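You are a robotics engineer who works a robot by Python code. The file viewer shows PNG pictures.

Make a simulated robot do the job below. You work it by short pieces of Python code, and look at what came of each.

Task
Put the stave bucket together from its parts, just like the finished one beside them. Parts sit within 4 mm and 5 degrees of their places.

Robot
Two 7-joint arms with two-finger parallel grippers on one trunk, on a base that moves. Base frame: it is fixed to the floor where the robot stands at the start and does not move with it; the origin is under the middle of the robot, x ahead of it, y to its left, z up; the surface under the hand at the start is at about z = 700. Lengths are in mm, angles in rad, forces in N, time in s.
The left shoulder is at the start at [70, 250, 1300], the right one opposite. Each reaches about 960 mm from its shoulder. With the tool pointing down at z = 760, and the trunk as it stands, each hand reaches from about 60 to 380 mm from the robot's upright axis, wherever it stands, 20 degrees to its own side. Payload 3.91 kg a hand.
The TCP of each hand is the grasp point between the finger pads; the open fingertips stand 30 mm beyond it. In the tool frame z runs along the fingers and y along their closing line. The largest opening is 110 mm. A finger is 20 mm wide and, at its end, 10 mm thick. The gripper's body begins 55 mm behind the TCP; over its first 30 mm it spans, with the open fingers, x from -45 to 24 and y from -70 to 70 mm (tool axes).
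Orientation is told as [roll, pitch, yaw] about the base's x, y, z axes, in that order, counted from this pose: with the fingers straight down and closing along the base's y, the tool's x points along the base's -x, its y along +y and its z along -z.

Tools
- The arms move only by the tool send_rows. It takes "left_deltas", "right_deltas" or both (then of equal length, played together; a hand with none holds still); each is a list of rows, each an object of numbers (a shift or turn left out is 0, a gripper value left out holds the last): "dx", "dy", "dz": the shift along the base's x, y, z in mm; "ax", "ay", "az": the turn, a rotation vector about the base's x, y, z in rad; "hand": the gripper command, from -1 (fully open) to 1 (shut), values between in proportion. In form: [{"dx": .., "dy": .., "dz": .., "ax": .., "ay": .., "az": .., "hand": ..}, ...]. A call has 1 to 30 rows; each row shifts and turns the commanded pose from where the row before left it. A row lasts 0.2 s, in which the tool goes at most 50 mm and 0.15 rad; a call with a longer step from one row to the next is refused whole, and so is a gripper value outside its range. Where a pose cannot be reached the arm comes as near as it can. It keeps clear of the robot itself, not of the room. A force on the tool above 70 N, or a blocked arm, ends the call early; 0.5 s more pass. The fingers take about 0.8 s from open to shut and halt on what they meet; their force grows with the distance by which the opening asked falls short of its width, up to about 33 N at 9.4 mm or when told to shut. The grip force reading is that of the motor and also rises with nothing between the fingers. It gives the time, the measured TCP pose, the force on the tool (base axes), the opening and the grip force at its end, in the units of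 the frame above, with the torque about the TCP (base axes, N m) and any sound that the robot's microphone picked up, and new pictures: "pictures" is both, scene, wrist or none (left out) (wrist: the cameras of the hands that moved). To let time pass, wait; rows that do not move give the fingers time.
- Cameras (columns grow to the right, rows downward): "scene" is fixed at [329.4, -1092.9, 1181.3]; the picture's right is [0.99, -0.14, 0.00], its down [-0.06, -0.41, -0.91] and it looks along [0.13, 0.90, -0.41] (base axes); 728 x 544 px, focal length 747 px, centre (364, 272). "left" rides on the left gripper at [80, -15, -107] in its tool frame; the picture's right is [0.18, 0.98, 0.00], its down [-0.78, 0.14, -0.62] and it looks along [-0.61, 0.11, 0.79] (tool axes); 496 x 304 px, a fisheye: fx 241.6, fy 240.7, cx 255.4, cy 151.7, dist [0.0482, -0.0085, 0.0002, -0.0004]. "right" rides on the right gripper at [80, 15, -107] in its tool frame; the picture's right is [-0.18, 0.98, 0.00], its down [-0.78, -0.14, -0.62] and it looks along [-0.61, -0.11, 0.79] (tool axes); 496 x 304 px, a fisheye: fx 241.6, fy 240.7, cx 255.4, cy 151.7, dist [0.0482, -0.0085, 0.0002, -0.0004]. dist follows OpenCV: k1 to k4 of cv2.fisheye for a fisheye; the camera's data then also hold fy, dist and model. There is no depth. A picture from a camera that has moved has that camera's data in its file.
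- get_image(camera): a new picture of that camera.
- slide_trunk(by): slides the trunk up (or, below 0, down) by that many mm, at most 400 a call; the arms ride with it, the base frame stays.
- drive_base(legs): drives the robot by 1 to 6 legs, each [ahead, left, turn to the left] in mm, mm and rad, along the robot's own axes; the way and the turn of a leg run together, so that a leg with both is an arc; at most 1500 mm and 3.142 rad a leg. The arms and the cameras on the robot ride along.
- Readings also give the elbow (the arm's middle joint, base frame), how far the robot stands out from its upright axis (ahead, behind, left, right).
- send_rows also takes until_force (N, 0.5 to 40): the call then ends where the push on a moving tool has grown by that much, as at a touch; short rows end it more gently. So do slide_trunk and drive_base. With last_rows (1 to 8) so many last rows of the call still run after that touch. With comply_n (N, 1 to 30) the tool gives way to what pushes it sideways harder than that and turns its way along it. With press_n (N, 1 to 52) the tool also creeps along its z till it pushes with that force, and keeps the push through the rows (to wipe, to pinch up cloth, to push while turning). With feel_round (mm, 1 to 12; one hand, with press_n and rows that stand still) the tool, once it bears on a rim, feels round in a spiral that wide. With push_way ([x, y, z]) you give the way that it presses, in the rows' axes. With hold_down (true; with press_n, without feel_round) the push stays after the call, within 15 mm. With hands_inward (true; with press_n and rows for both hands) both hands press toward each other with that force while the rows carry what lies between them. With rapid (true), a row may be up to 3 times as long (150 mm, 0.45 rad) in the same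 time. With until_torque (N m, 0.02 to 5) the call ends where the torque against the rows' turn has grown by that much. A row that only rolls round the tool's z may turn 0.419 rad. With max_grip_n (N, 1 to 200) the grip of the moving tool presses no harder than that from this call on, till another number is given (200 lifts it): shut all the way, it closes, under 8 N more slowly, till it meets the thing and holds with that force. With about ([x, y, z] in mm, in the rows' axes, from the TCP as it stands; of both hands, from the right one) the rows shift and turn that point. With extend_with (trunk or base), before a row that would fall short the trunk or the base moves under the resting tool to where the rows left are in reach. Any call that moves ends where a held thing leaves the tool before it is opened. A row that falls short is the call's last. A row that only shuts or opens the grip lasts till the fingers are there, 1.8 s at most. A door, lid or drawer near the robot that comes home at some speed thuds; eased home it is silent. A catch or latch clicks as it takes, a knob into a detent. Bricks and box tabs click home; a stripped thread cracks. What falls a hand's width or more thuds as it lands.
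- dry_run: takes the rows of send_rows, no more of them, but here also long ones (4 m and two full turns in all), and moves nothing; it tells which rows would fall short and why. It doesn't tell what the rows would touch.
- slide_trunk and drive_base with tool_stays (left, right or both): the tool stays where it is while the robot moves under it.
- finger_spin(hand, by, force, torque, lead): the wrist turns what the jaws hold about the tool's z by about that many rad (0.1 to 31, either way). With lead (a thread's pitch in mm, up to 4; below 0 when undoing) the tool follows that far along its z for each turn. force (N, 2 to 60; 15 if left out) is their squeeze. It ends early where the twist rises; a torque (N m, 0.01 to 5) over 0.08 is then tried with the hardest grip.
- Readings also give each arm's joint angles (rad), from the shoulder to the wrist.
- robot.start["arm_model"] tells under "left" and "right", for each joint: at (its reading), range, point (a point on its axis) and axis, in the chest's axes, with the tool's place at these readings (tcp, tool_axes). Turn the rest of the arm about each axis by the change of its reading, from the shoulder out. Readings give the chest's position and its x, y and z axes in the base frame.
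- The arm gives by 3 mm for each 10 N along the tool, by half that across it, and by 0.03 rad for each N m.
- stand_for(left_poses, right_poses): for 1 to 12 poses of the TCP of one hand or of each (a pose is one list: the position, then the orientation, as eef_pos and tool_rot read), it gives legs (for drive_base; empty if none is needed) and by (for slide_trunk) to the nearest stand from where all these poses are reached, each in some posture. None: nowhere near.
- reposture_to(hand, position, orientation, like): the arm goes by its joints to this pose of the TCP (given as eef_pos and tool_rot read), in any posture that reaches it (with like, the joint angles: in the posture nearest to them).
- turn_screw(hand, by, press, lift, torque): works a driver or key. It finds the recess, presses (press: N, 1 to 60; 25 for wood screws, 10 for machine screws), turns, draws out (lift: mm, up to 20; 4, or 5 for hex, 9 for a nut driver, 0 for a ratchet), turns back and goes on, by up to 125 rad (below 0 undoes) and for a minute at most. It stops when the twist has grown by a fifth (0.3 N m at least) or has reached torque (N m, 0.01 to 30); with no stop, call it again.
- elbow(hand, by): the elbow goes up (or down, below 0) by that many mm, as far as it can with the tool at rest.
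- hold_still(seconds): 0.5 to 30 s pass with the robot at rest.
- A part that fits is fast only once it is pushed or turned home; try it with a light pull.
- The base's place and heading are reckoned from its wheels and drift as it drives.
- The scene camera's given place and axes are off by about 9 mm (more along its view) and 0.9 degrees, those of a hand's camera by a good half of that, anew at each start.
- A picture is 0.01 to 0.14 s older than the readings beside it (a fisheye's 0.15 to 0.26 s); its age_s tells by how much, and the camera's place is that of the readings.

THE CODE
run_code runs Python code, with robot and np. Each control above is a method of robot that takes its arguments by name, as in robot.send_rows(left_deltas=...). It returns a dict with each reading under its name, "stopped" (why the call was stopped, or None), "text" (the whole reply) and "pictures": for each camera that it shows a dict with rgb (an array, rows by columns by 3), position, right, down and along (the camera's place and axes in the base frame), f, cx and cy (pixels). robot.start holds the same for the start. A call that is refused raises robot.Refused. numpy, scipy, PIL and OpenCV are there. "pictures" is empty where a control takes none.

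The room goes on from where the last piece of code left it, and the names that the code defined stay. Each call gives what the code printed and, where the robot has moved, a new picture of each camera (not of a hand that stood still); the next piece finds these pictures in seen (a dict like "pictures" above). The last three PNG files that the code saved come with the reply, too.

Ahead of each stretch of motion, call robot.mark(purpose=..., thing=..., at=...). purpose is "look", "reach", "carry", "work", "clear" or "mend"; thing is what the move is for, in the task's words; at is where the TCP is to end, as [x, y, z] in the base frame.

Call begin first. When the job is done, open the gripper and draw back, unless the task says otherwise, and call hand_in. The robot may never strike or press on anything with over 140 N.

Request:
begin()

```text
The code runs in /workdir/runs/start0.
clock: 0.0
left_eef_pos: [416.7, -75.8, 956.9]
left_tool_rot: [0.003, 0.003, -0.001]
left_force: [-0.4, -0.1, 0.5]
left_wrist_torque: [0.0, -0.02, -0.02]
left_gripper_width: 110.0
left_gripper_force: 0.0
left_joint angles: [0.717, 0.066, -1.136, 1.843, 0.75, -2.011, 1.386]
left_elbow: [337.9, 255.8, 1001.9]
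right_eef_pos: [445.4, -522.6, 1000.9]
right_tool_rot: [0.001, 0.0, 0.001]
right_force: [-0.4, -0.5, 0.7]
right_wrist_torque: [0.01, 0.01, 0.02]
right_gripper_width: 110.3
right_gripper_force: 0.0
right_joint angles: [-0.003, 1.14, 0.045, 1.923, 1.175, -1.751, 0.305]
right_elbow: [89.5, -614.5, 1133.0]
trunk travel left (down, up): [-735.0, 205.0]
robot x, y, heading: [-5.0, 1.7, -0.0]
stands out: [494.0, 290.0, 333.0, 695.0]
chest position: [2.3, -1.4, 1300.6]
chest axes: [[1.0, 0.0, -0.0014], [0.0, 1.0, 0.001], [0.0014, -0.001, 1.0]]
at 0 s; pictures: scene, right, left
```

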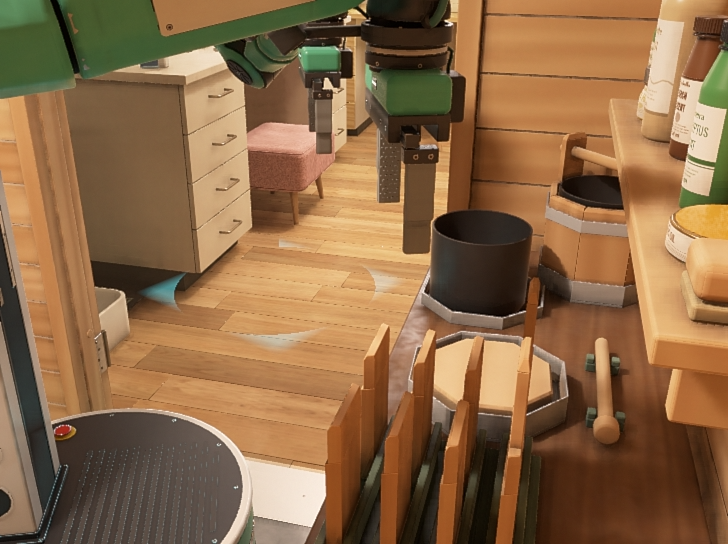

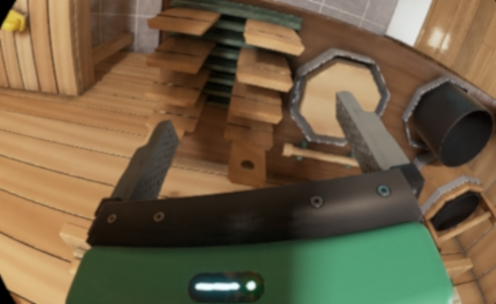

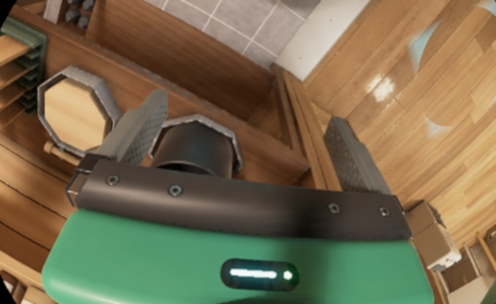

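```python
from PIL import Image
import cv2, os
print(os.getcwd())
print({k:(v if k not in('pictures','text') else '') for k,v in robot.start.items()})
P=robot.start['pictures']
for k,p in P.items():
    print(k,{a:b for a,b in p.items() if a!='rgb'})
def save(img,name,box=None,s=1):
    im=Image.fromarray(img)
    if box: im=im.crop(box)
    im=im.resize((int(im.width*s),int(im.height*s)),Image.BICUBIC)
    im.save(name)
save(P['scene']['rgb'],'a.png',(400,110,728,350),4)
save(P['scene']['rgb'],'b.png',(300,260,660,544),4)
save(P['right']['rgb'],'c.png',None,3)
```

```text
/workdir/runs/start0
{'stopped': None, 'text': '', 'clock': 0.0, 'left_eef_pos': [416.7, -75.8, 956.9], 'left_tool_rot': [0.003, 0.003, -0.001], 'left_force': [-0.4, -0.1, 0.5], 'left_wrist_torque': [0.0, -0.02, -0.02], 'left_gripper_width': 110.0, 'left_gripper_force': 0.0, 'left_joint angles': [0.717, 0.066, -1.136, 1.843, 0.75, -2.011, 1.386], 'left_elbow': [337.9, 255.8, 1001.9], 'right_eef_pos': [445.4, -522.6, 1000.9], 'right_tool_rot': [0.001, 0.0, 0.001], 'right_force': [-0.4, -0.5, 0.7], 'right_wrist_torque': [0.01, 0.01, 0.02], 'right_gripper_width': 110.3, 'right_gripper_force': 0.0, 'right_joint angles': [-0.003, 1.14, 0.045, 1.923, 1.175, -1.751, 0.305], 'right_elbow': [89.5, -614.5, 1133.0], 'trunk travel left (down, up)': [-735.0, 205.0], 'robot x, y, heading': [-5.0, 1.7, -0.0], 'stands out': [494.0, 290.0, 333.0, 695.0], 'chest position': [2.3, -1.4, 1300.6], 'chest axes': [[1.0, 0.0, -0.0014], [0.0, 1.0, 0.001], [0.0014, -0.001, 1.0]], 'pictures': '', 'arm_model': {'left': {'at': [0.71663, 0.06615, -1.13603, 1.84307, 0.74979, -2.01062, 1.38509], 'range': [[-1.15192, 2.96706], [-0.40143, 2.56563], [-2.56563, 2.56563], [0.03491, 2.51327], [-2.86234, 2.86234], [-2.00713, 2.00713], [-3.00197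, 3.00197]], 'point': [[68.2, 175.7, -1.0], [68.2, 251.3, -1.1], [147.0, 259.1, -91.3], [337.9, 259.3, -297.0], [372.3, 150.5, -259.8], [414.2, -73.2, -152.5], [414.3, -73.2, -207.5]], 'axis': [[0.0, -1.0, 0.001], [0.7531, 0.0007, 0.6579], [-0.6565, -0.0653, 0.7515], [-0.6647, -0.4209, -0.6172], [-0.1669, 0.889, -0.4264], [-0.9827, -0.1851, -0.0012], [-0.0013, 0.0005, 1.0]], 'slides': [False, False, False, False, False, False, False], 'tcp': [414.5, -73.3, -342.5], 'tool_axes': [[-1.0, -0.0004, -0.0013], [-0.0004, 1.0, -0.0005], [0.0013, -0.0005, -1.0]]}, 'right': {'at': [-0.00401, 1.13883, 0.04468, 1.92388, 1.17408, -1.75057, 0.30613], 'range': [[-1.15192, 2.96706], [-0.40143, 2.56563], [-2.56563, 2.56563], [0.03491, 2.51327], [-2.86234, 2.86234], [-2.00713, 2.00713], [-3.00197, 3.00197]], 'point': [[68.2, -173.1, -0.7], [68.2, -248.7, -0.6], [68.1, -357.7, -50.7], [87.8, -612.5, -166.9], [205.7, -594.6, -153.1], [441.6, -519.9, -107.8], [441.7, -520.0, -162.8]], 'axis': [[0.0, -1.0, 0.001], [-1.0, 0.0, 0.0026], [-0.0011, -0.9086, -0.4177], [-0.0424, -0.4173, 0.9078], [0.9378, 0.2967, 0.1801], [0.3014, -0.9535, 0.0014], [0.0017, -0.0009, -1.0]], 'slides': [False, False, False, False, False, False, False], 'tcp': [442.0, -520.1, -297.8], 'tool_axes': [[-1.0, 0.0, -0.0017], [0.0, 1.0, -0.0009], [0.0017, -0.0009, -1.0]]}}}
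scene {'position': array([  329.4, -1092.9,  1181.3]), 'right': array([ 0.9895, -0.1447,  0.    ]), 'down': array([-0.0595, -0.4072, -0.9114]), 'along': array([ 0.1319,  0.9018, -0.4115]), 'f': 747.3, 'cx': 364.0, 'cy': 272.0, 'age_s': 0.075}
right {'position': array([ 364.3, -508.3, 1109.8]), 'right': array([0.1788, 0.9839, 0.0018]), 'down': array([ 0.7762, -0.1421,  0.6143]), 'along': array([ 0.6047, -0.1084, -0.7891]), 'f': 241.6, 'cx': 255.4, 'cy': 151.7, 'fy': 240.7, 'dist': array([ 0.0482, -0.0085,  0.0002, -0.0004]), 'model': 'fisheye', 'age_s': 0.21}
left {'position': array([ 336.5,  -89.4, 1065. ]), 'right': array([-1.773e-01,  9.841e-01,  6.000e-04]), 'down': array([0.7768, 0.1396, 0.6141]), 'along': array([ 0.6043,  0.1093, -0.7892]), 'f': 241.6, 'cx': 255.4, 'cy': 151.7, 'fy': 240.7, 'dist': array([ 0.0482, -0.0085,  0.0002, -0.0004]), 'model': 'fisheye', 'age_s': 0.207}
at 0 s; pictures: a.png, b.png, c.png
```

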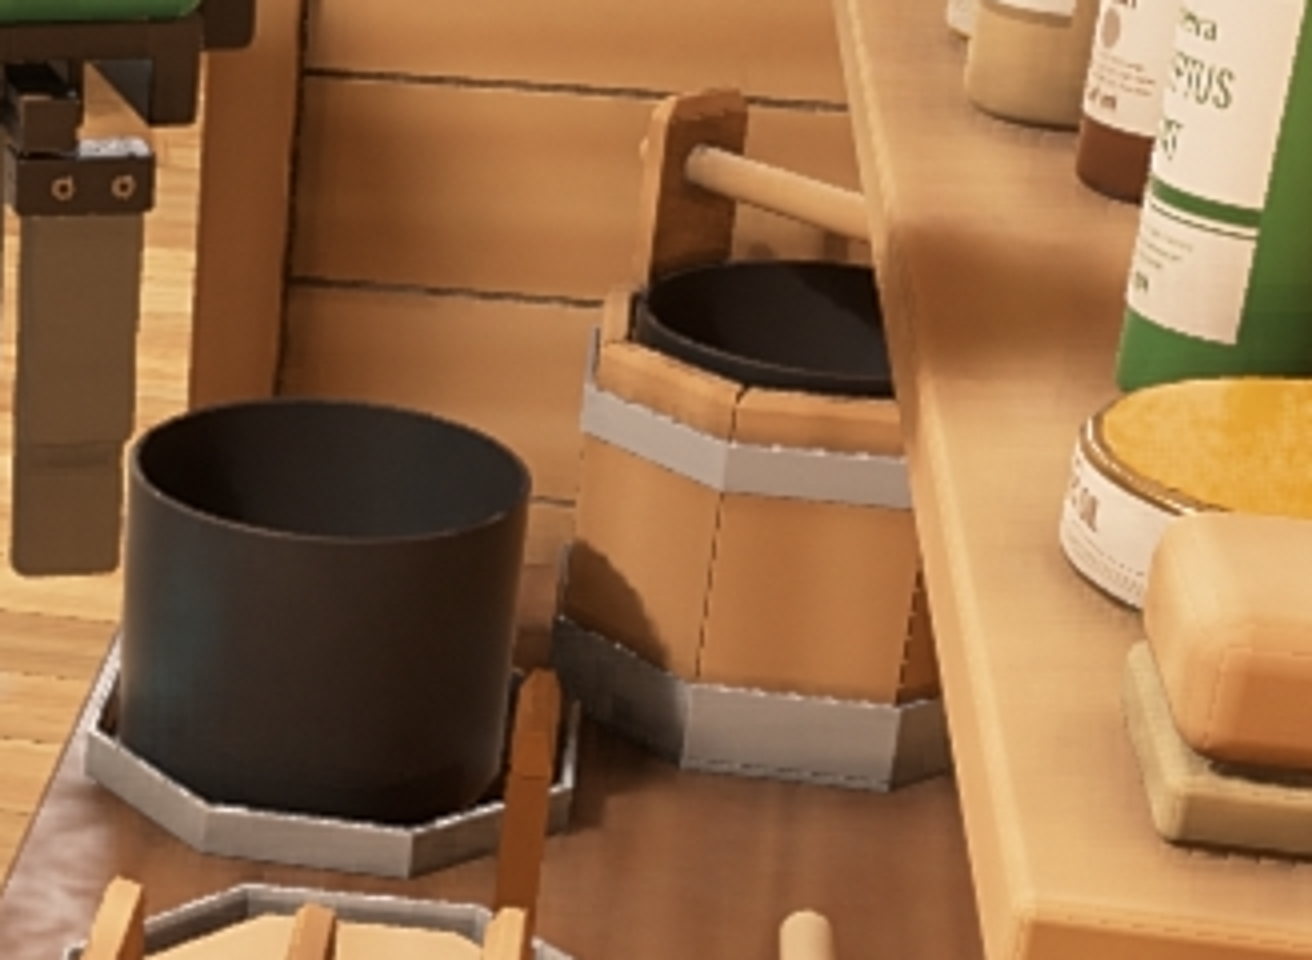

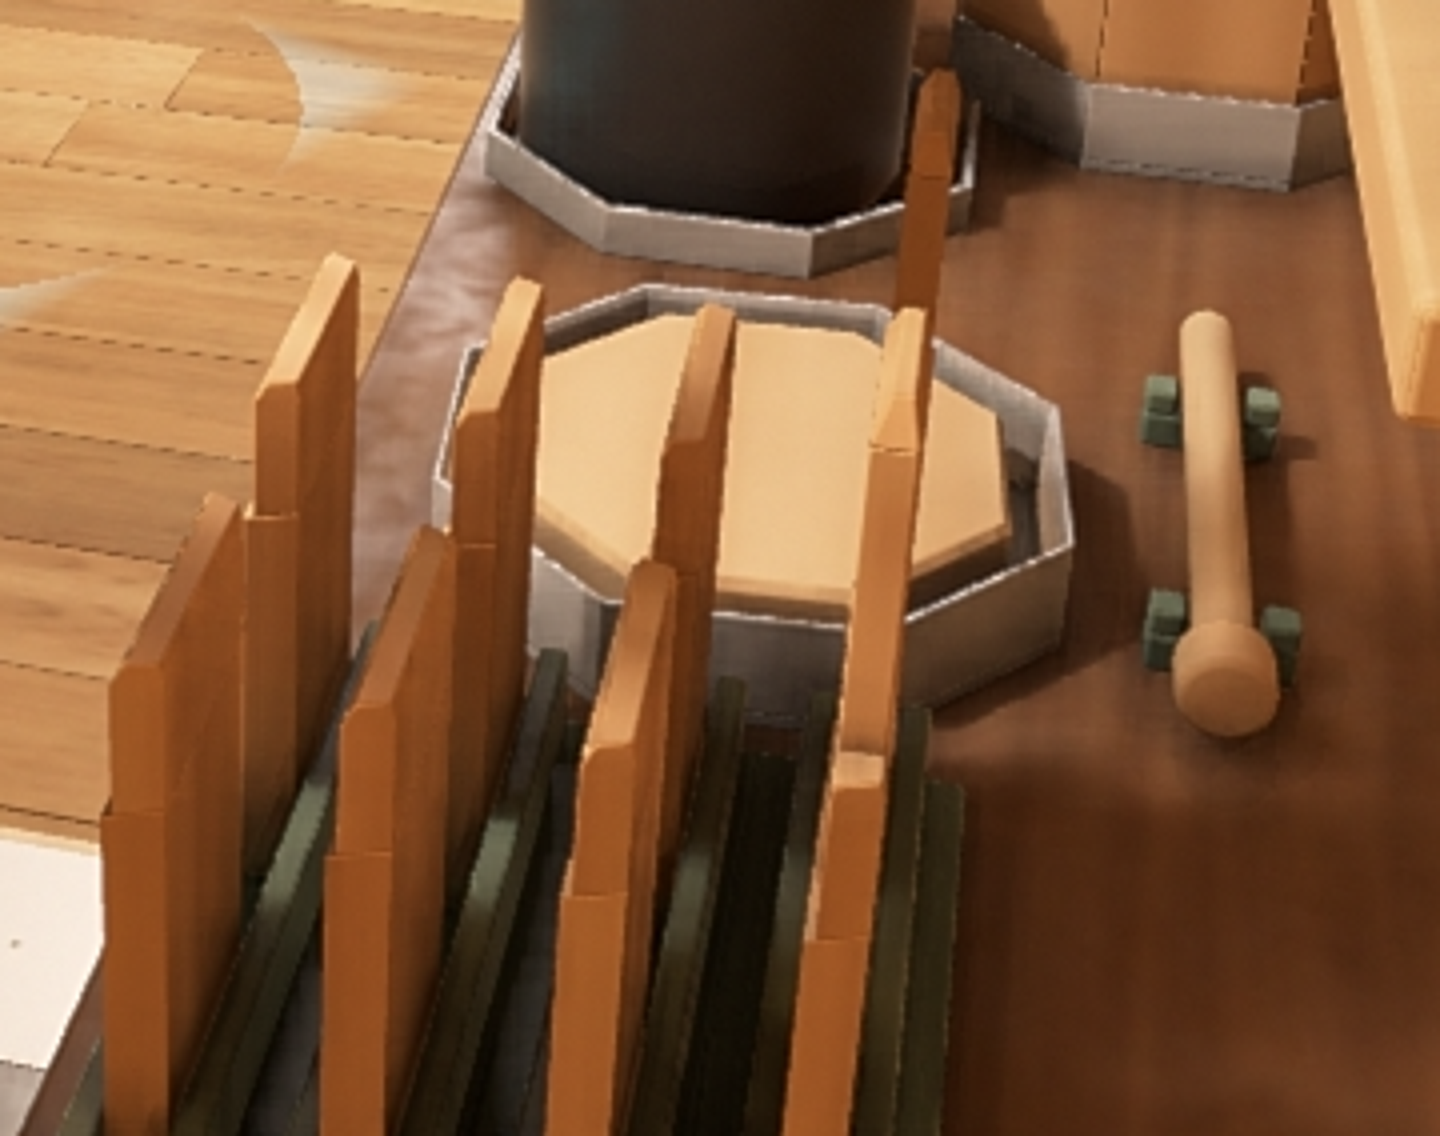

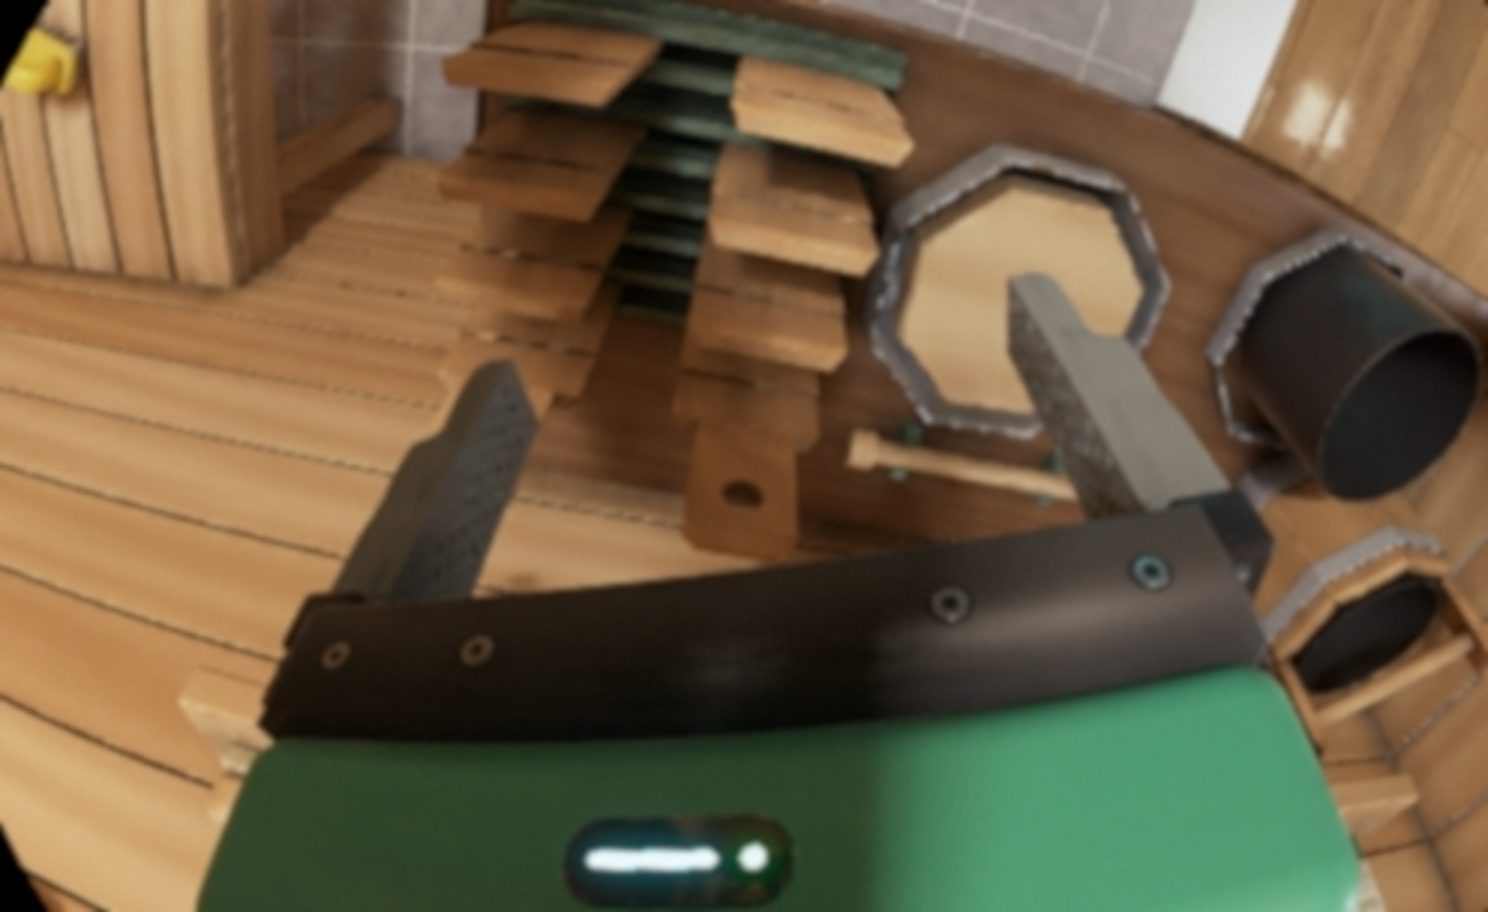

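```python
import time
from scipy.spatial.transform import Rotation as Rot
from scipy.optimize import least_squares
np.set_printoptions(precision=2,suppress=True,linewidth=160)
def ray(p,u,v):
    if p.get('model')=='fisheye':
        K=np.array([[p['f'],0,p['cx']],[0,p['fy'],p['cy']],[0,0,1]])
        x=(u-p['cx'])/p['f'];y=(v-p['cy'])/p['fy'];td=np.hypot(x,y)
        k=p['dist'];t=td
        for i in range(20):
            t=t-(t*(1+k[0]*t**2+k[1]*t**4+k[2]*t**6+k[3]*t**8)-td)/(1+3*k[0]*t**2+5*k[1]*t**4+7*k[2]*t**6+9*k[3]*t**8)
        s=np.sin(t)/max(td,1e-9)
        d=np.array([x*s,y*s,np.cos(t)])
    else:
        d=np.array([(u-p['cx'])/p['f'],(v-p['cy'])/p['f'],1.])
    d=d[0]*np.array(p['right'])+d[1]*np.array(p['down'])+d[2]*np.array(p['along'])
    return d/np.linalg.norm(d)
def proj(p,X):
    X=np.atleast_2d(np.array(X,float))-np.array(p['position'])
    c=np.stack([X@np.array(p['right']),X@np.array(p['down']),X@np.array(p['along'])],1)
    if p.get('model')=='fisheye':
        r=np.hypot(c[:,0],c[:,1]);t=np.arctan2(r,c[:,2]);k=p['dist']
        td=t*(1+k[0]*t**2+k[1]*t**4+k[2]*t**6+k[3]*t**8)
        s=td/np.maximum(r,1e-9)
        return np.stack([p['cx']+p['f']*c[:,0]*s,p['cy']+p['fy']*c[:,1]*s],1)
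    return np.stack([p['cx']+p['f']*c[:,0]/c[:,2],p['cy']+p['f']*c[:,1]/c[:,2]],1)
def onz(p,u,v,z):
    d=ray(p,u,v);o=np.array(p['position']);return o+d*(z-o[2])/d[2]
def tri(*obs):
    A=np.zeros((3,3));b=np.zeros(3)
    for p,u,v in obs:
        d=ray(p,u,v);M=np.eye(3)-np.outer(d,d);A+=M;b+=M@np.array(p['position'])
    X=np.linalg.solve(A,b)
    return X,[round(float(np.linalg.norm(np.cross(X-np.array(p['position']),ray(p,u,v)))),1) for p,u,v in obs]
def avg(cam,n=6):
    ps=[robot.get_image(camera=cam) for i in range(n)]
    ps=[q['pictures'][cam] for q in ps]
    p=dict(ps[-1]);p['rgb']=np.mean([q['rgb'].astype(float) for q in ps],0).round().astype(np.uint8)
    return p
t=time.time()
S0=avg('scene');R0=avg('right');L0=avg('left')
print(time.time()-t)
from PIL import ImageDraw
def view(p,name,box=None,s=4,grid=20,pts=None,lines=None,gain=1.0,gamma=1.0):
    img=p['rgb'] if isinstance(p,dict) else p
    if gain!=1 or gamma!=1: img=(255*np.clip((img/255.*gain),0,1)**gamma).astype(np.uint8)
    if box is None: box=(0,0,img.shape[1],img.shape[0])
    im=Image.fromarray(img).crop(box);im=im.resize((int(im.width*s),int(im.height*s)),Image.BICUBIC)
    d=ImageDraw.Draw(im)
    f=lambda u,v:((u+.5-box[0])*s,(v+.5-box[1])*s)
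    if grid:
        for u in range(-(-box[0]//grid)*grid,box[2],grid):
            x=f(u,0)[0];d.line([(x,0),(x,8)],fill=(255,255,0));d.text((x+2,8),str(u),fill=(255,255,0))
            for v in range(-(-box[1]//grid)*grid,box[3],grid):
                y=f(0,v)[1];d.point([(x,y),(x+1,y),(x,y+1),(x-1,y),(x,y-1)],fill=(0,255,255))
        for v in range(-(-box[1]//grid)*grid,box[3],grid):
            y=f(0,v)[1];d.line([(0,y),(8,y)],fill=(255,255,0));d.text((10,y-4),str(v),fill=(255,255,0))
    if pts is not None:
        for q in pts:
            x,y=f(*q);d.ellipse([x-2,y-2,x+2,y+2],outline=(255,0,0))
    if lines is not None:
        for l in lines:
            d.line([f(*q) for q in l],fill=(0,255,0),width=1)
    im.save(name)
view(R0,'a.png',(130,0,400,200),5.5)
view(L0,'b.png',(0,0,280,200),5.5)
view(R0,'c.png',(340,40,496,280),5.5)
```

```text
14.267688035964966
at 0 s; pictures: a.png, b.png, c.png
```

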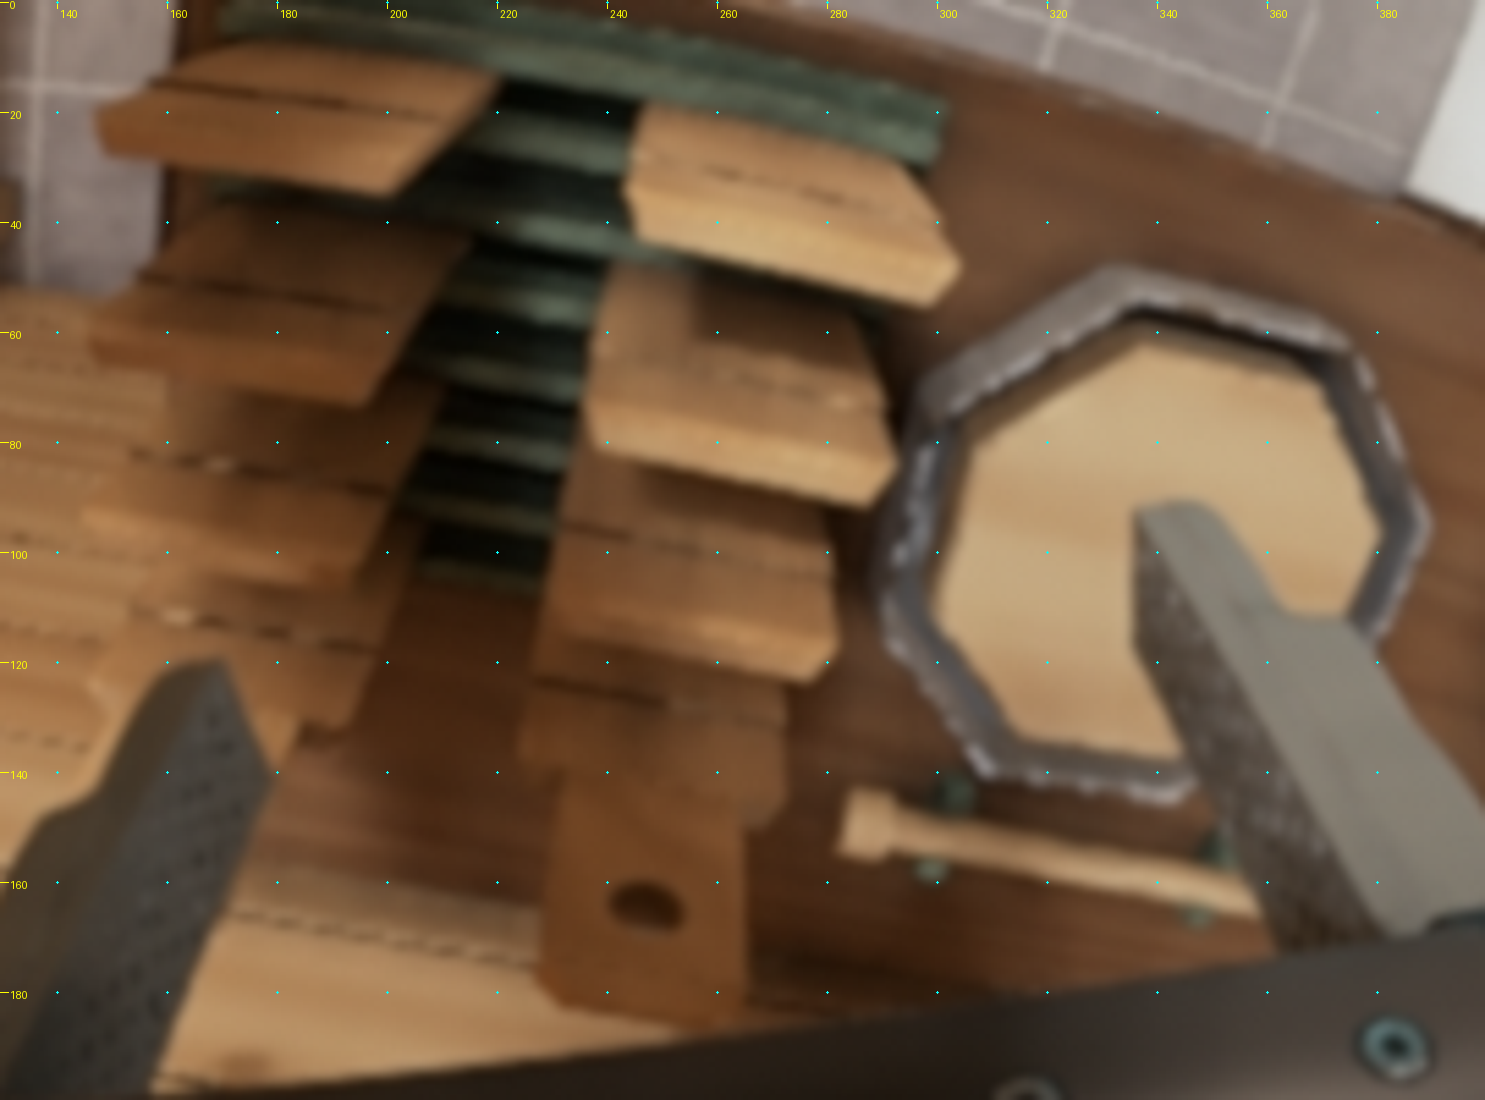

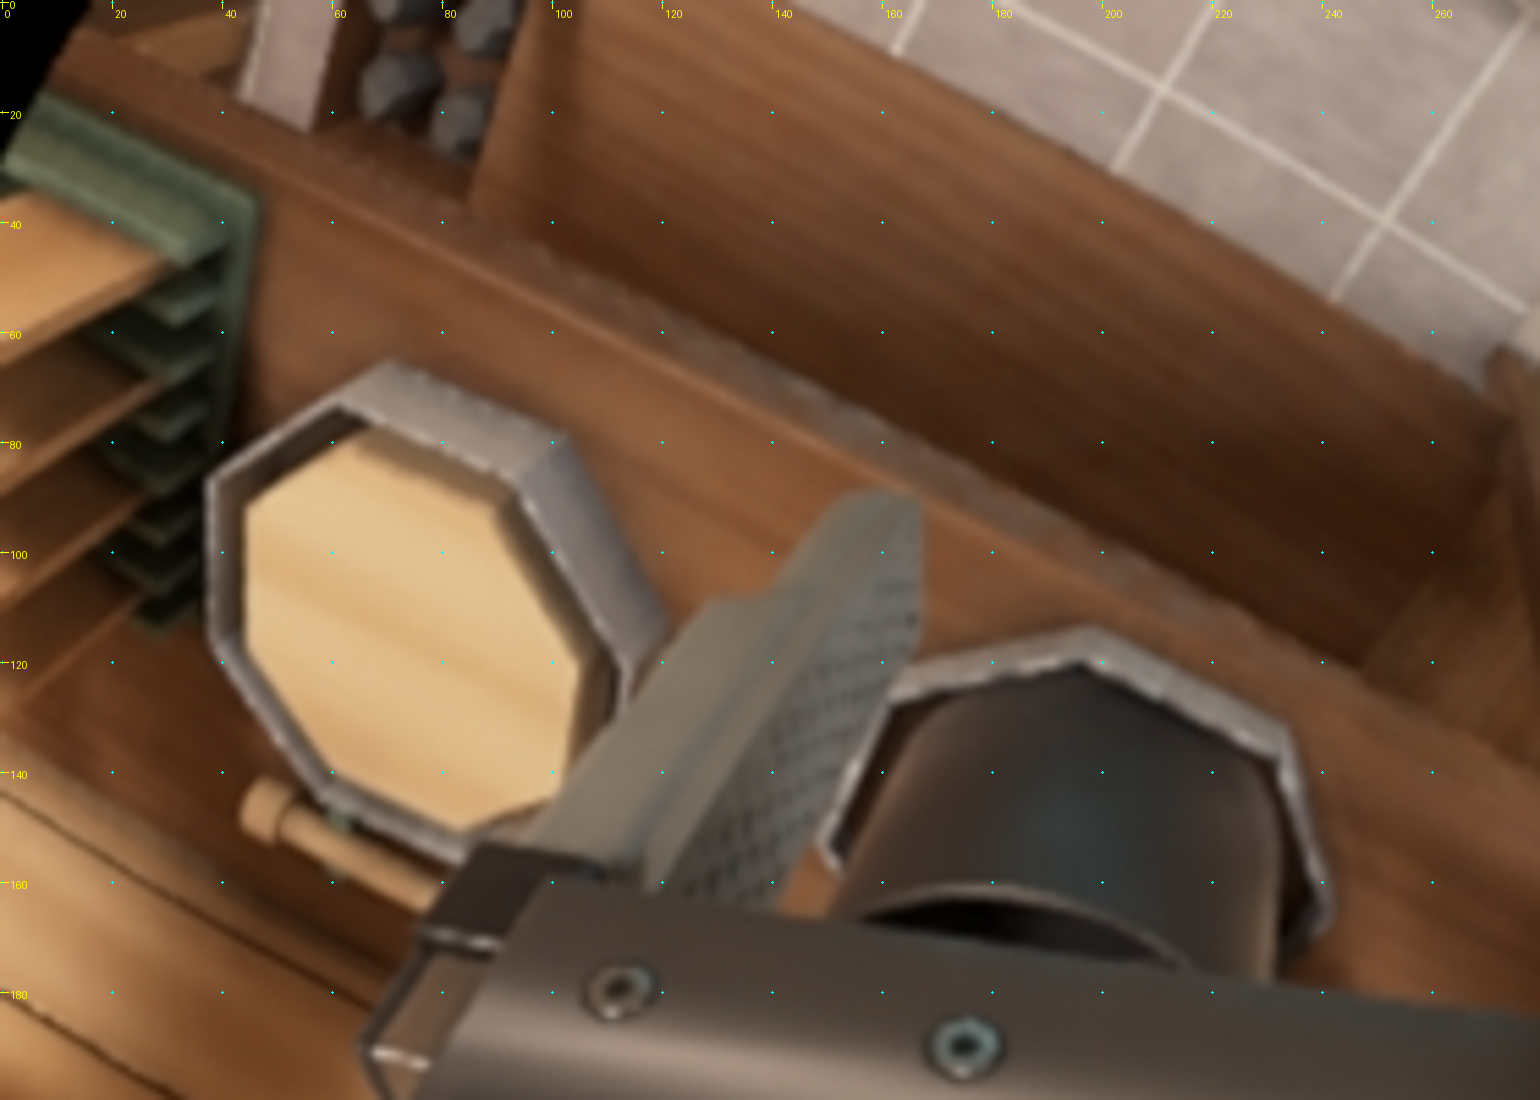

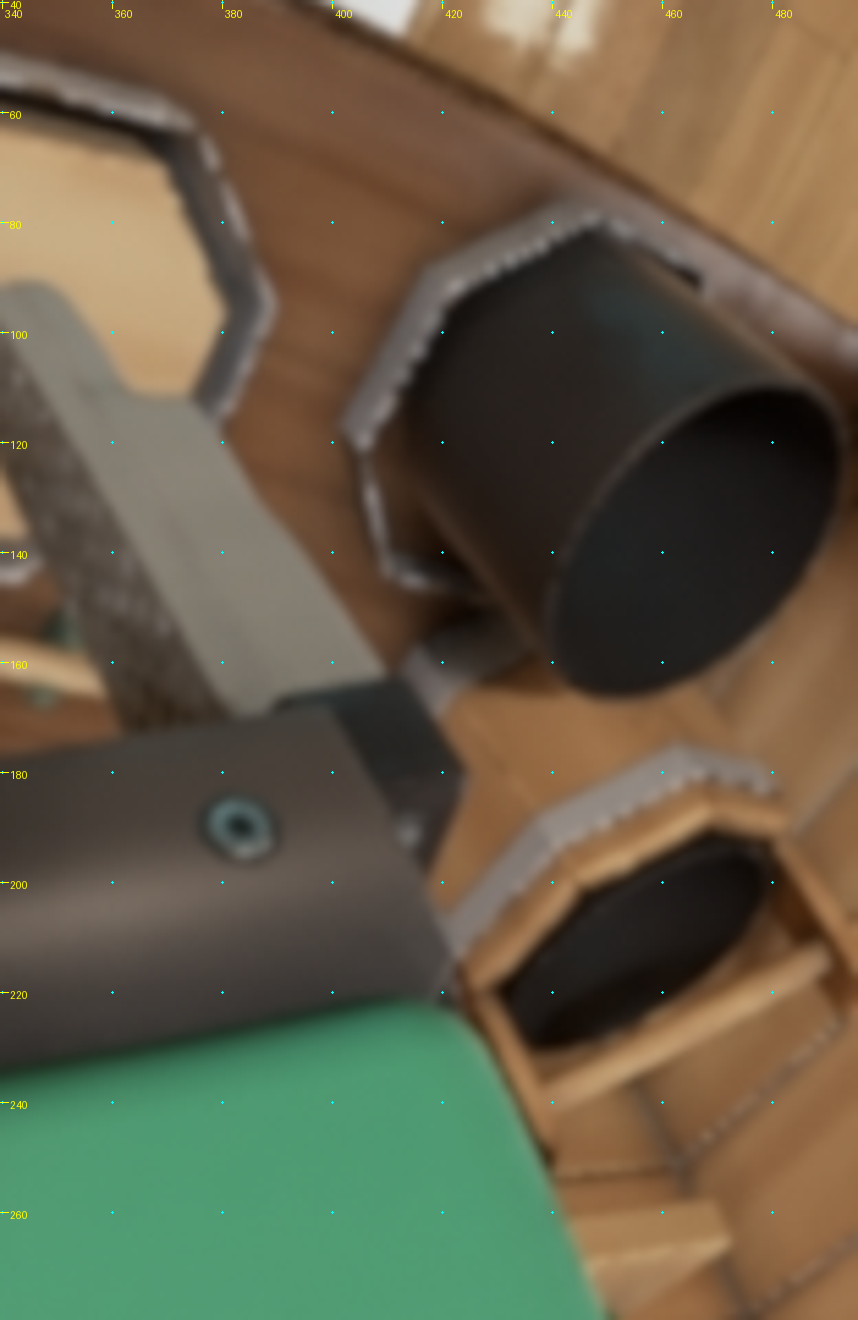

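```python
view(S0,'a.png',(400,260,640,460),6.5,grid=10)
view(S0,'b.png',(310,310,560,544),6,grid=10)
view(S0,'c.png',(410,120,660,340),6,grid=10)
```

```text
at 0 s; pictures: a.png, b.png, c.png
```

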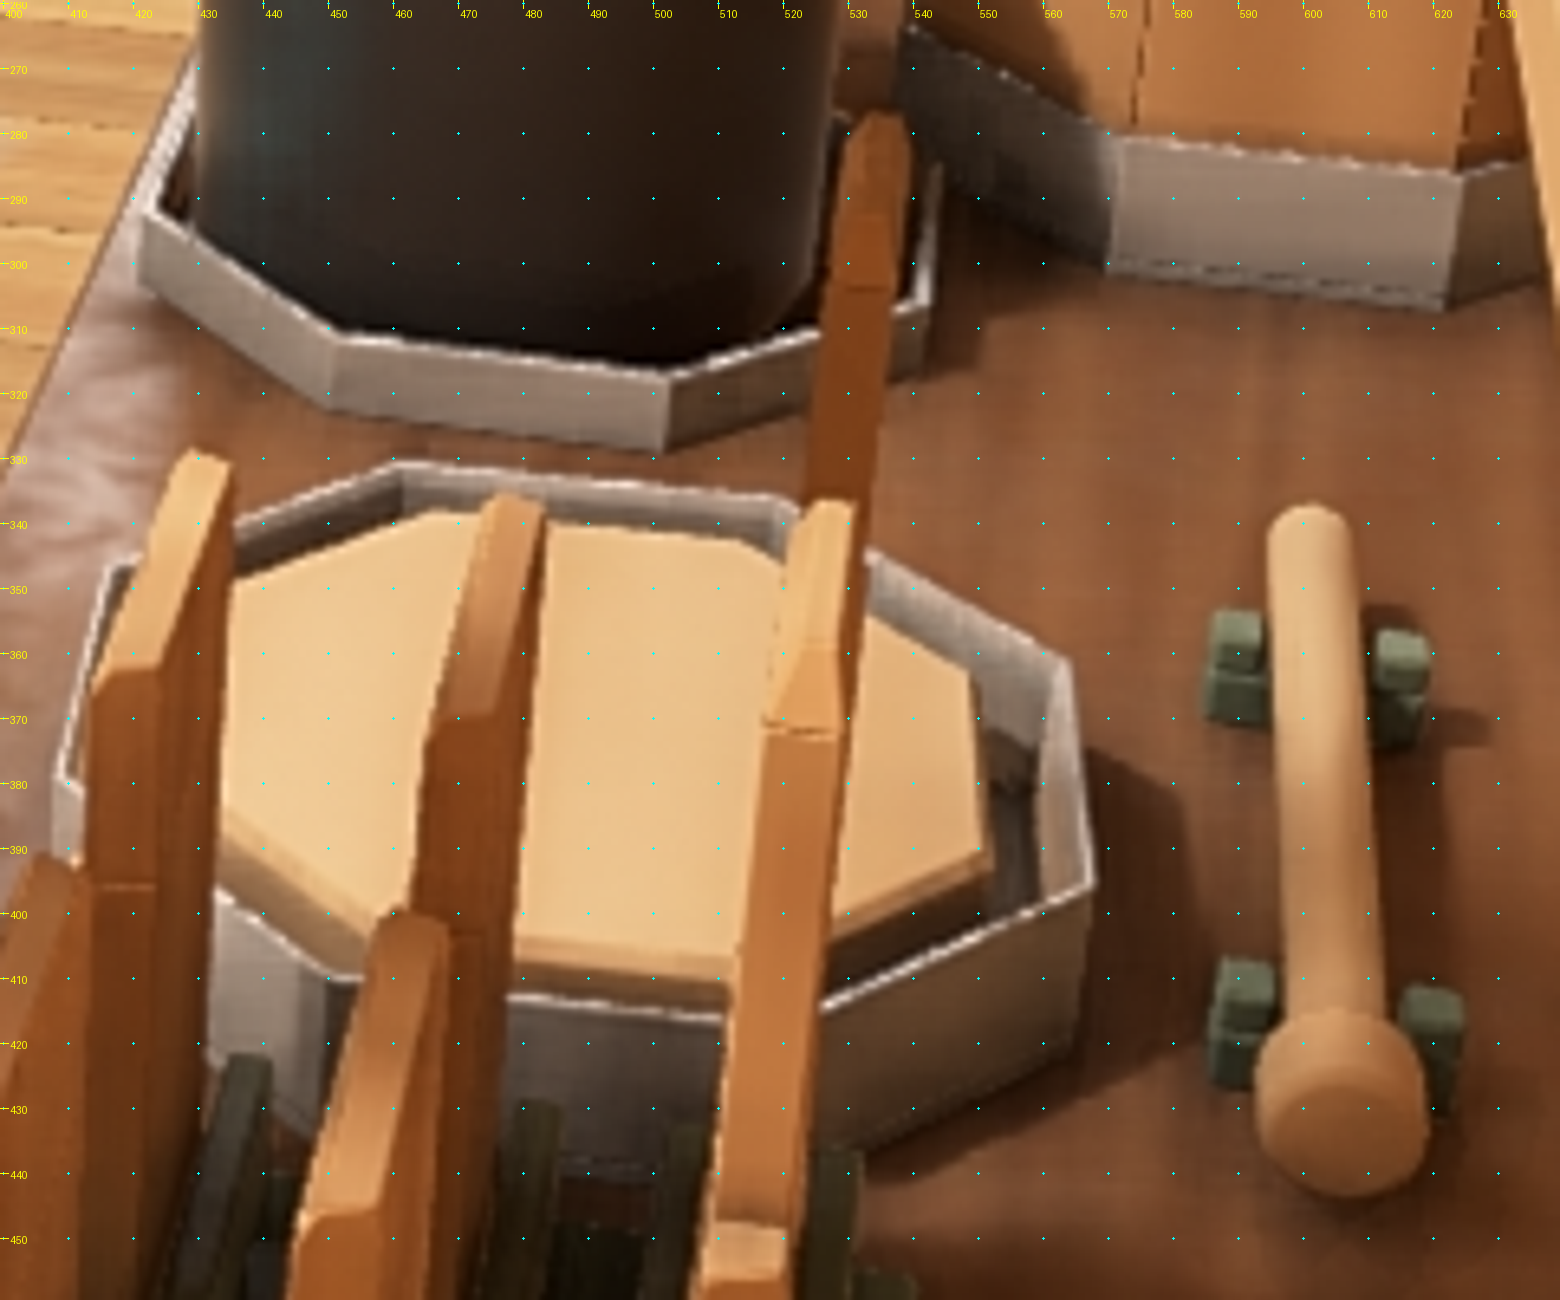

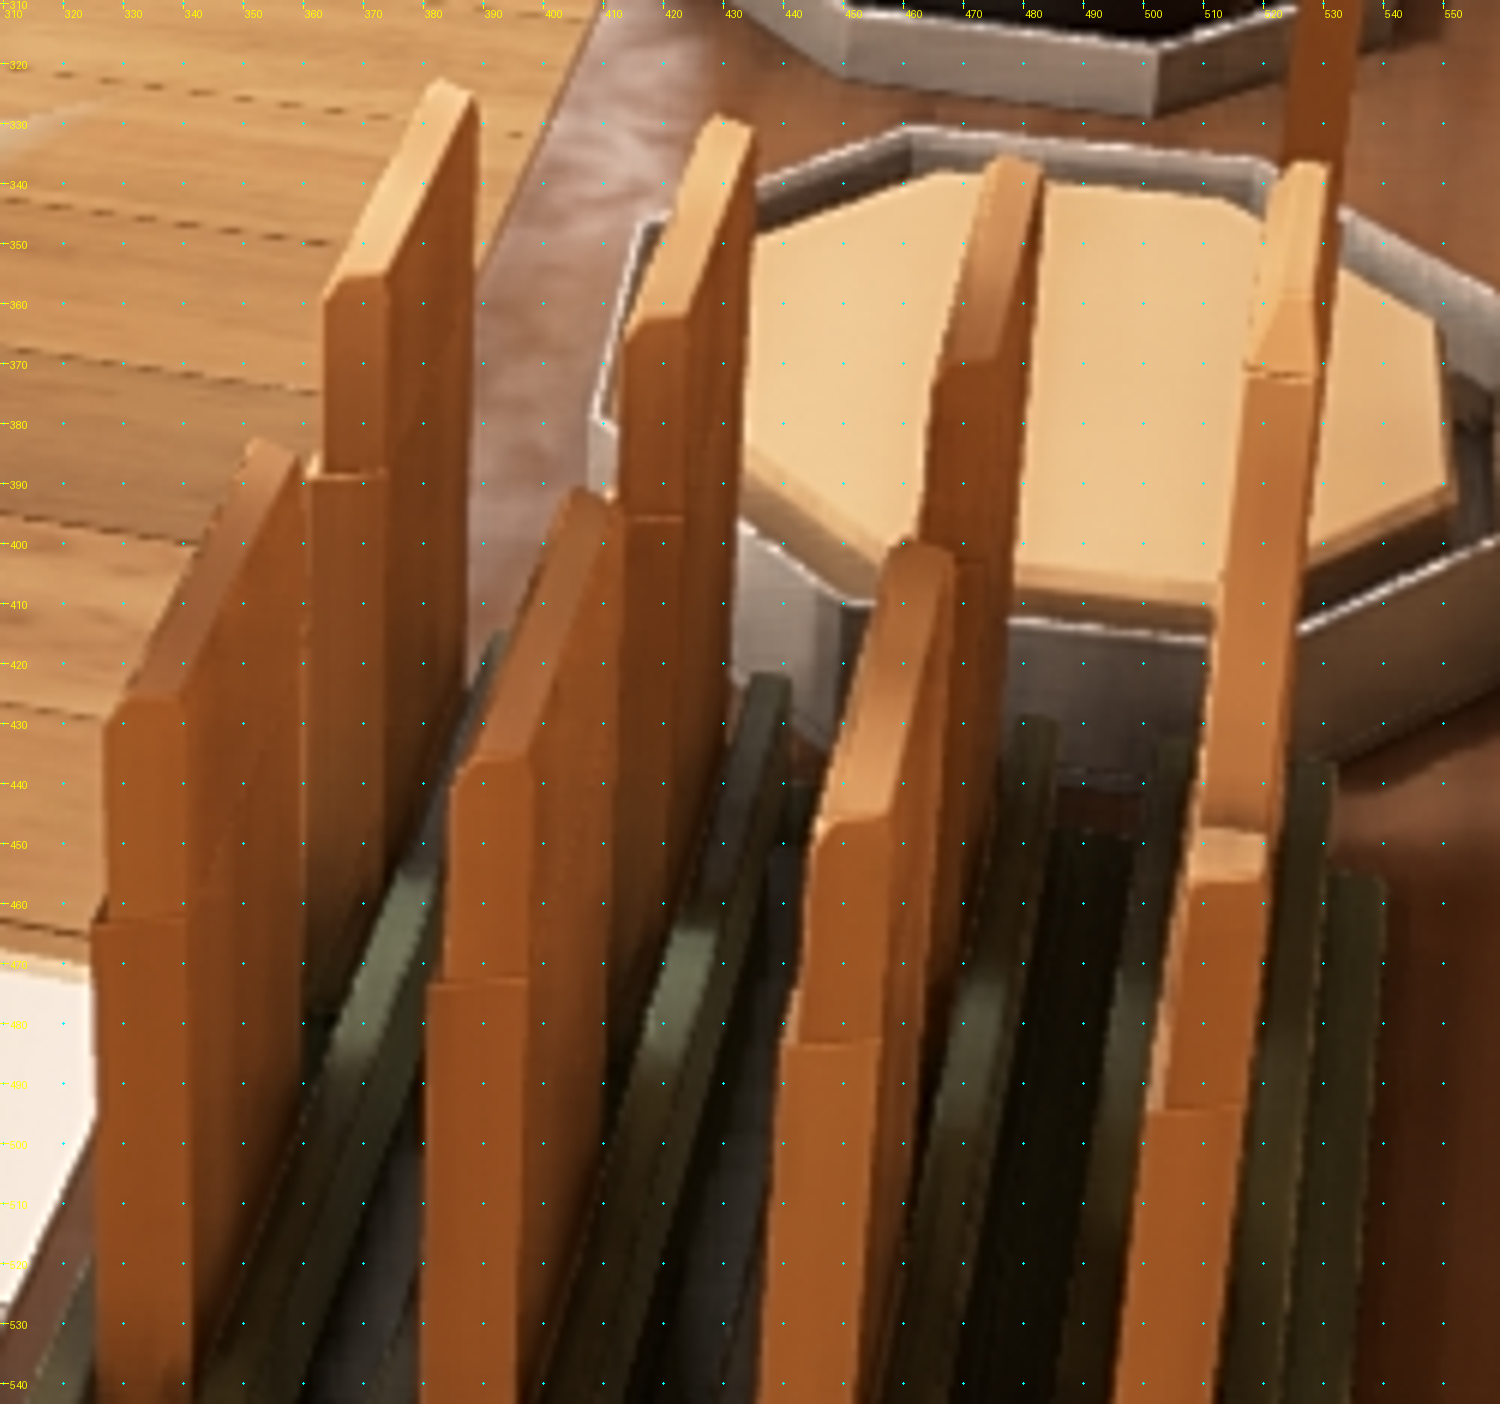

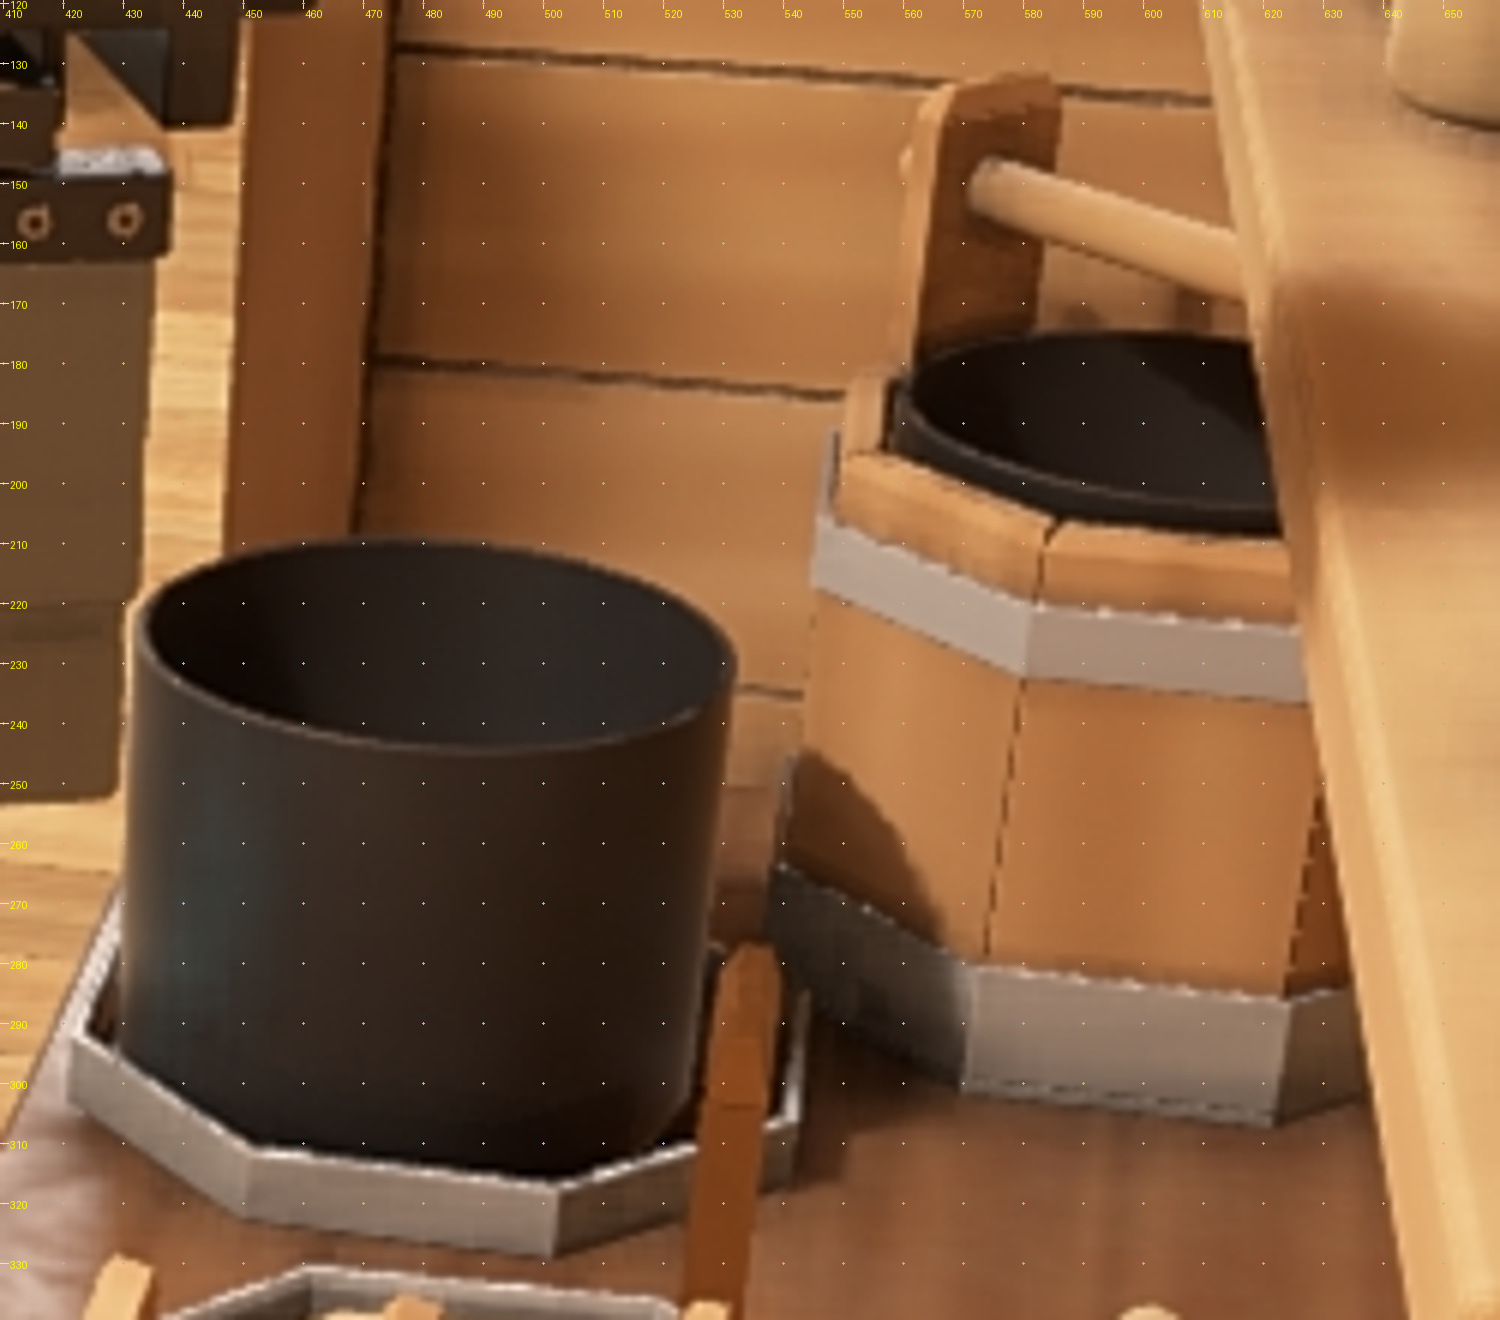

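```python
def adj(p,e):
    # e: 6 errors in camera axes: shift (mm), turn (rad)
    M=np.array([p['right'],p['down'],p['along']],float).T
    q=dict(p);q['position']=np.array(p['position'])+M@e[:3]
    M2=M@Rot.from_rotvec(e[3:6]).as_matrix()
    q['right'],q['down'],q['along']=M2.T
    return q
def octc(cx,cy,ap,yaw,z,ang):
    a=np.radians(ang)+yaw;r=ap/np.cos(np.pi/8)
    return np.array([cx+r*np.cos(a),cy+r*np.sin(a),z])
O={'hoopT':{'S':{-22.5:(567.5,395.5),22.5:(563.5,361.5),67.5:(519.5,335.8),112.5:(460.5,330.8),157.5:(416.5,346.5),202.5:(408,380),247.5:(450,409.7)},
 'R':{202.5:(335,53.5),157.5:(375,62.5),112.5:(388.5,95),22.5:(344,144.5),-22.5:(309,139.5),-67.5:(292,115.5),-112.5:(299,76)},
 'L':{202.5:(61.5,71.5),157.5:(94,87),112.5:(113.5,122),-22.5:(59,144),-67.5:(38,115),-112.5:(38,87)}},
 'hoopB':{'S':{-22.5:(564.5,421.5)},'L':{202.5:(70.5,64.5),157.5:(102.5,78.5),112.5:(121,113)},'R':{202.5:(332,47)}},
 'plate':{'S':{112.5:(466,338.3),67.5:(513.5,342.7),22.5:(548.5,363),-22.5:(550.5,389.5)},
 'R':{202.5:(336,62.5),157.5:(369,70),112.5:(380.5,97),-22.5:(315,133),-67.5:(299.5,111),-112.5:(307,81.5)},
 'L':{202.5:(63,81),157.5:(89.5,93.5),112.5:(105,121),22.5:(83,150.5),-22.5:(61,140),-67.5:(44,115),-112.5:(44.5,92)}},
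 'uT':{'S':{202.5:(421.5,292),247.5:(450.5,311),292.5:(502.5,317),-22.5:(542.5,306.5)},
  'L':{202.5:(196,118.5),157.5:(233,136),112.5:(241.5,165),247.5:(161,127),292.5:(149.5,154)},
  'R':{202.5:(448,79),247.5:(421,91),292.5:(405,119),-22.5:(410,144)}},
 'uB':{'S':{202.5:(421,303),247.5:(450,322.5),292.5:(501.5,329)},'L':{202.5:(198,113),157.5:(233,131.5)}},
 'fT':{'S':{202.5:(538.5,263.5),247.5:(571.5,280),292.5:(624,286)}},
 'fB':{'S':{247.5:(570,301.5),292.5:(622,307.5)}},
 'fuT':{'S':{202.5:(545.5,205.5),247.5:(581.5,220)},'R':{202.5:(466,179.5),247.5:(441,193)}},
 'fuB':{'S':{202.5:(544.5,216),247.5:(580,232)},'R':{202.5:(463,174.5),247.5:(437,187)}},
}
names=['bx','by','byaw','ap','zT','z0','app','zp','ux','uy','uyaw','uap','uh','fx','fy','fyaw','fz']
x0=np.array([510,-360,0,78,730,700,62,730,500,-100,0,76,15,700,-30,0,810.]+[0]*18)
def geo(x,key,a):
    g=dict(zip(names,x))
    T={'hoopT':('bx','by','ap','byaw',g['zT']),'hoopB':('bx','by','ap','byaw',g['z0']),'plate':('bx','by','app','byaw',g['zp']),
     'uT':('ux','uy','uap','uyaw',g['z0']+g['uh']),'uB':('ux','uy','uap','uyaw',g['z0']),
     'fT':('fx','fy','ap','fyaw',g['zT']),'fB':('fx','fy','ap','fyaw',g['z0']),'fuT':('fx','fy','uap','fyaw',g['fz']+g['uh']),'fuB':('fx','fy','uap','fyaw',g['fz'])}[key]
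    return octc(g[T[0]],g[T[1]],g[T[2]],g[T[3]],T[4],a)
n=len(names)
def cams(x): return {'S':adj(S0,x[n:n+6]),'R':adj(R0,x[n+6:n+12]),'L':adj(L0,x[n+12:n+18])}
sig=np.array([5,5,8,.009,.009,.009]+[3,3,3,.005,.005,.005]*2)
def res(x,pr=False):
    C=cams(x);r=[]
    for key in O:
        for c in O[key]:
            for a,uv in O[key][c].items():
                e=proj(C[c],geo(x,key,a))[0]-uv
                if pr and np.abs(e).max()>1.2: print(key,c,a,e)
                r+=list(e/0.7)
    return np.r_[r,x[n:]/sig]
s=least_squares(res,x0,loss='soft_l1');res(s.x,True)
cov=np.linalg.inv(s.jac.T@s.jac)
for k,v,e in zip(names,s.x,np.sqrt(np.diag(cov))):print(k,round(v,3),round(e,3))
print((s.x[n:]*np.tile([1,1,1,1000,1000,1000],3)).reshape(3,6))
C0=cams(s.x);X0=s.x.copy()
```

```text
hoopT S 202.5 [-0.08 -1.2 ]
hoopT R 202.5 [ 1.65 -0.83]
hoopT R -67.5 [-2.27 -2.18]
hoopT L 202.5 [-1.55  0.25]
hoopT L -67.5 [0.96 1.63]
plate R 202.5 [1.66 0.5 ]
plate L -67.5 [0.9  1.86]
uT L 292.5 [-0.28 -1.33]
uT R 292.5 [0.15 1.76]
bx 573.588 3.306
by -392.812 2.792
byaw -0.331 0.005
ap 86.751 0.848
zT 732.673 4.352
z0 699.248 4.679
app 70.194 0.766
zp 732.328 4.383
ux 641.571 4.014
uy -150.576 3.359
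uyaw -0.394 0.008
uap 84.674 0.901
uh 17.339 0.673
fx 832.978 5.599
fy -109.855 4.306
fyaw -0.403 0.015
fz 807.592 3.945
[[-1.72 -2.28 -5.44 -0.19  0.78 -3.05]
 [ 0.89 -0.06  2.2  -1.31 -6.01  0.02]
 [-0.37 -0.2  -0.81  0.66  3.83 -0.85]]
at 0 s; pictures: none, as the robot has not moved
```

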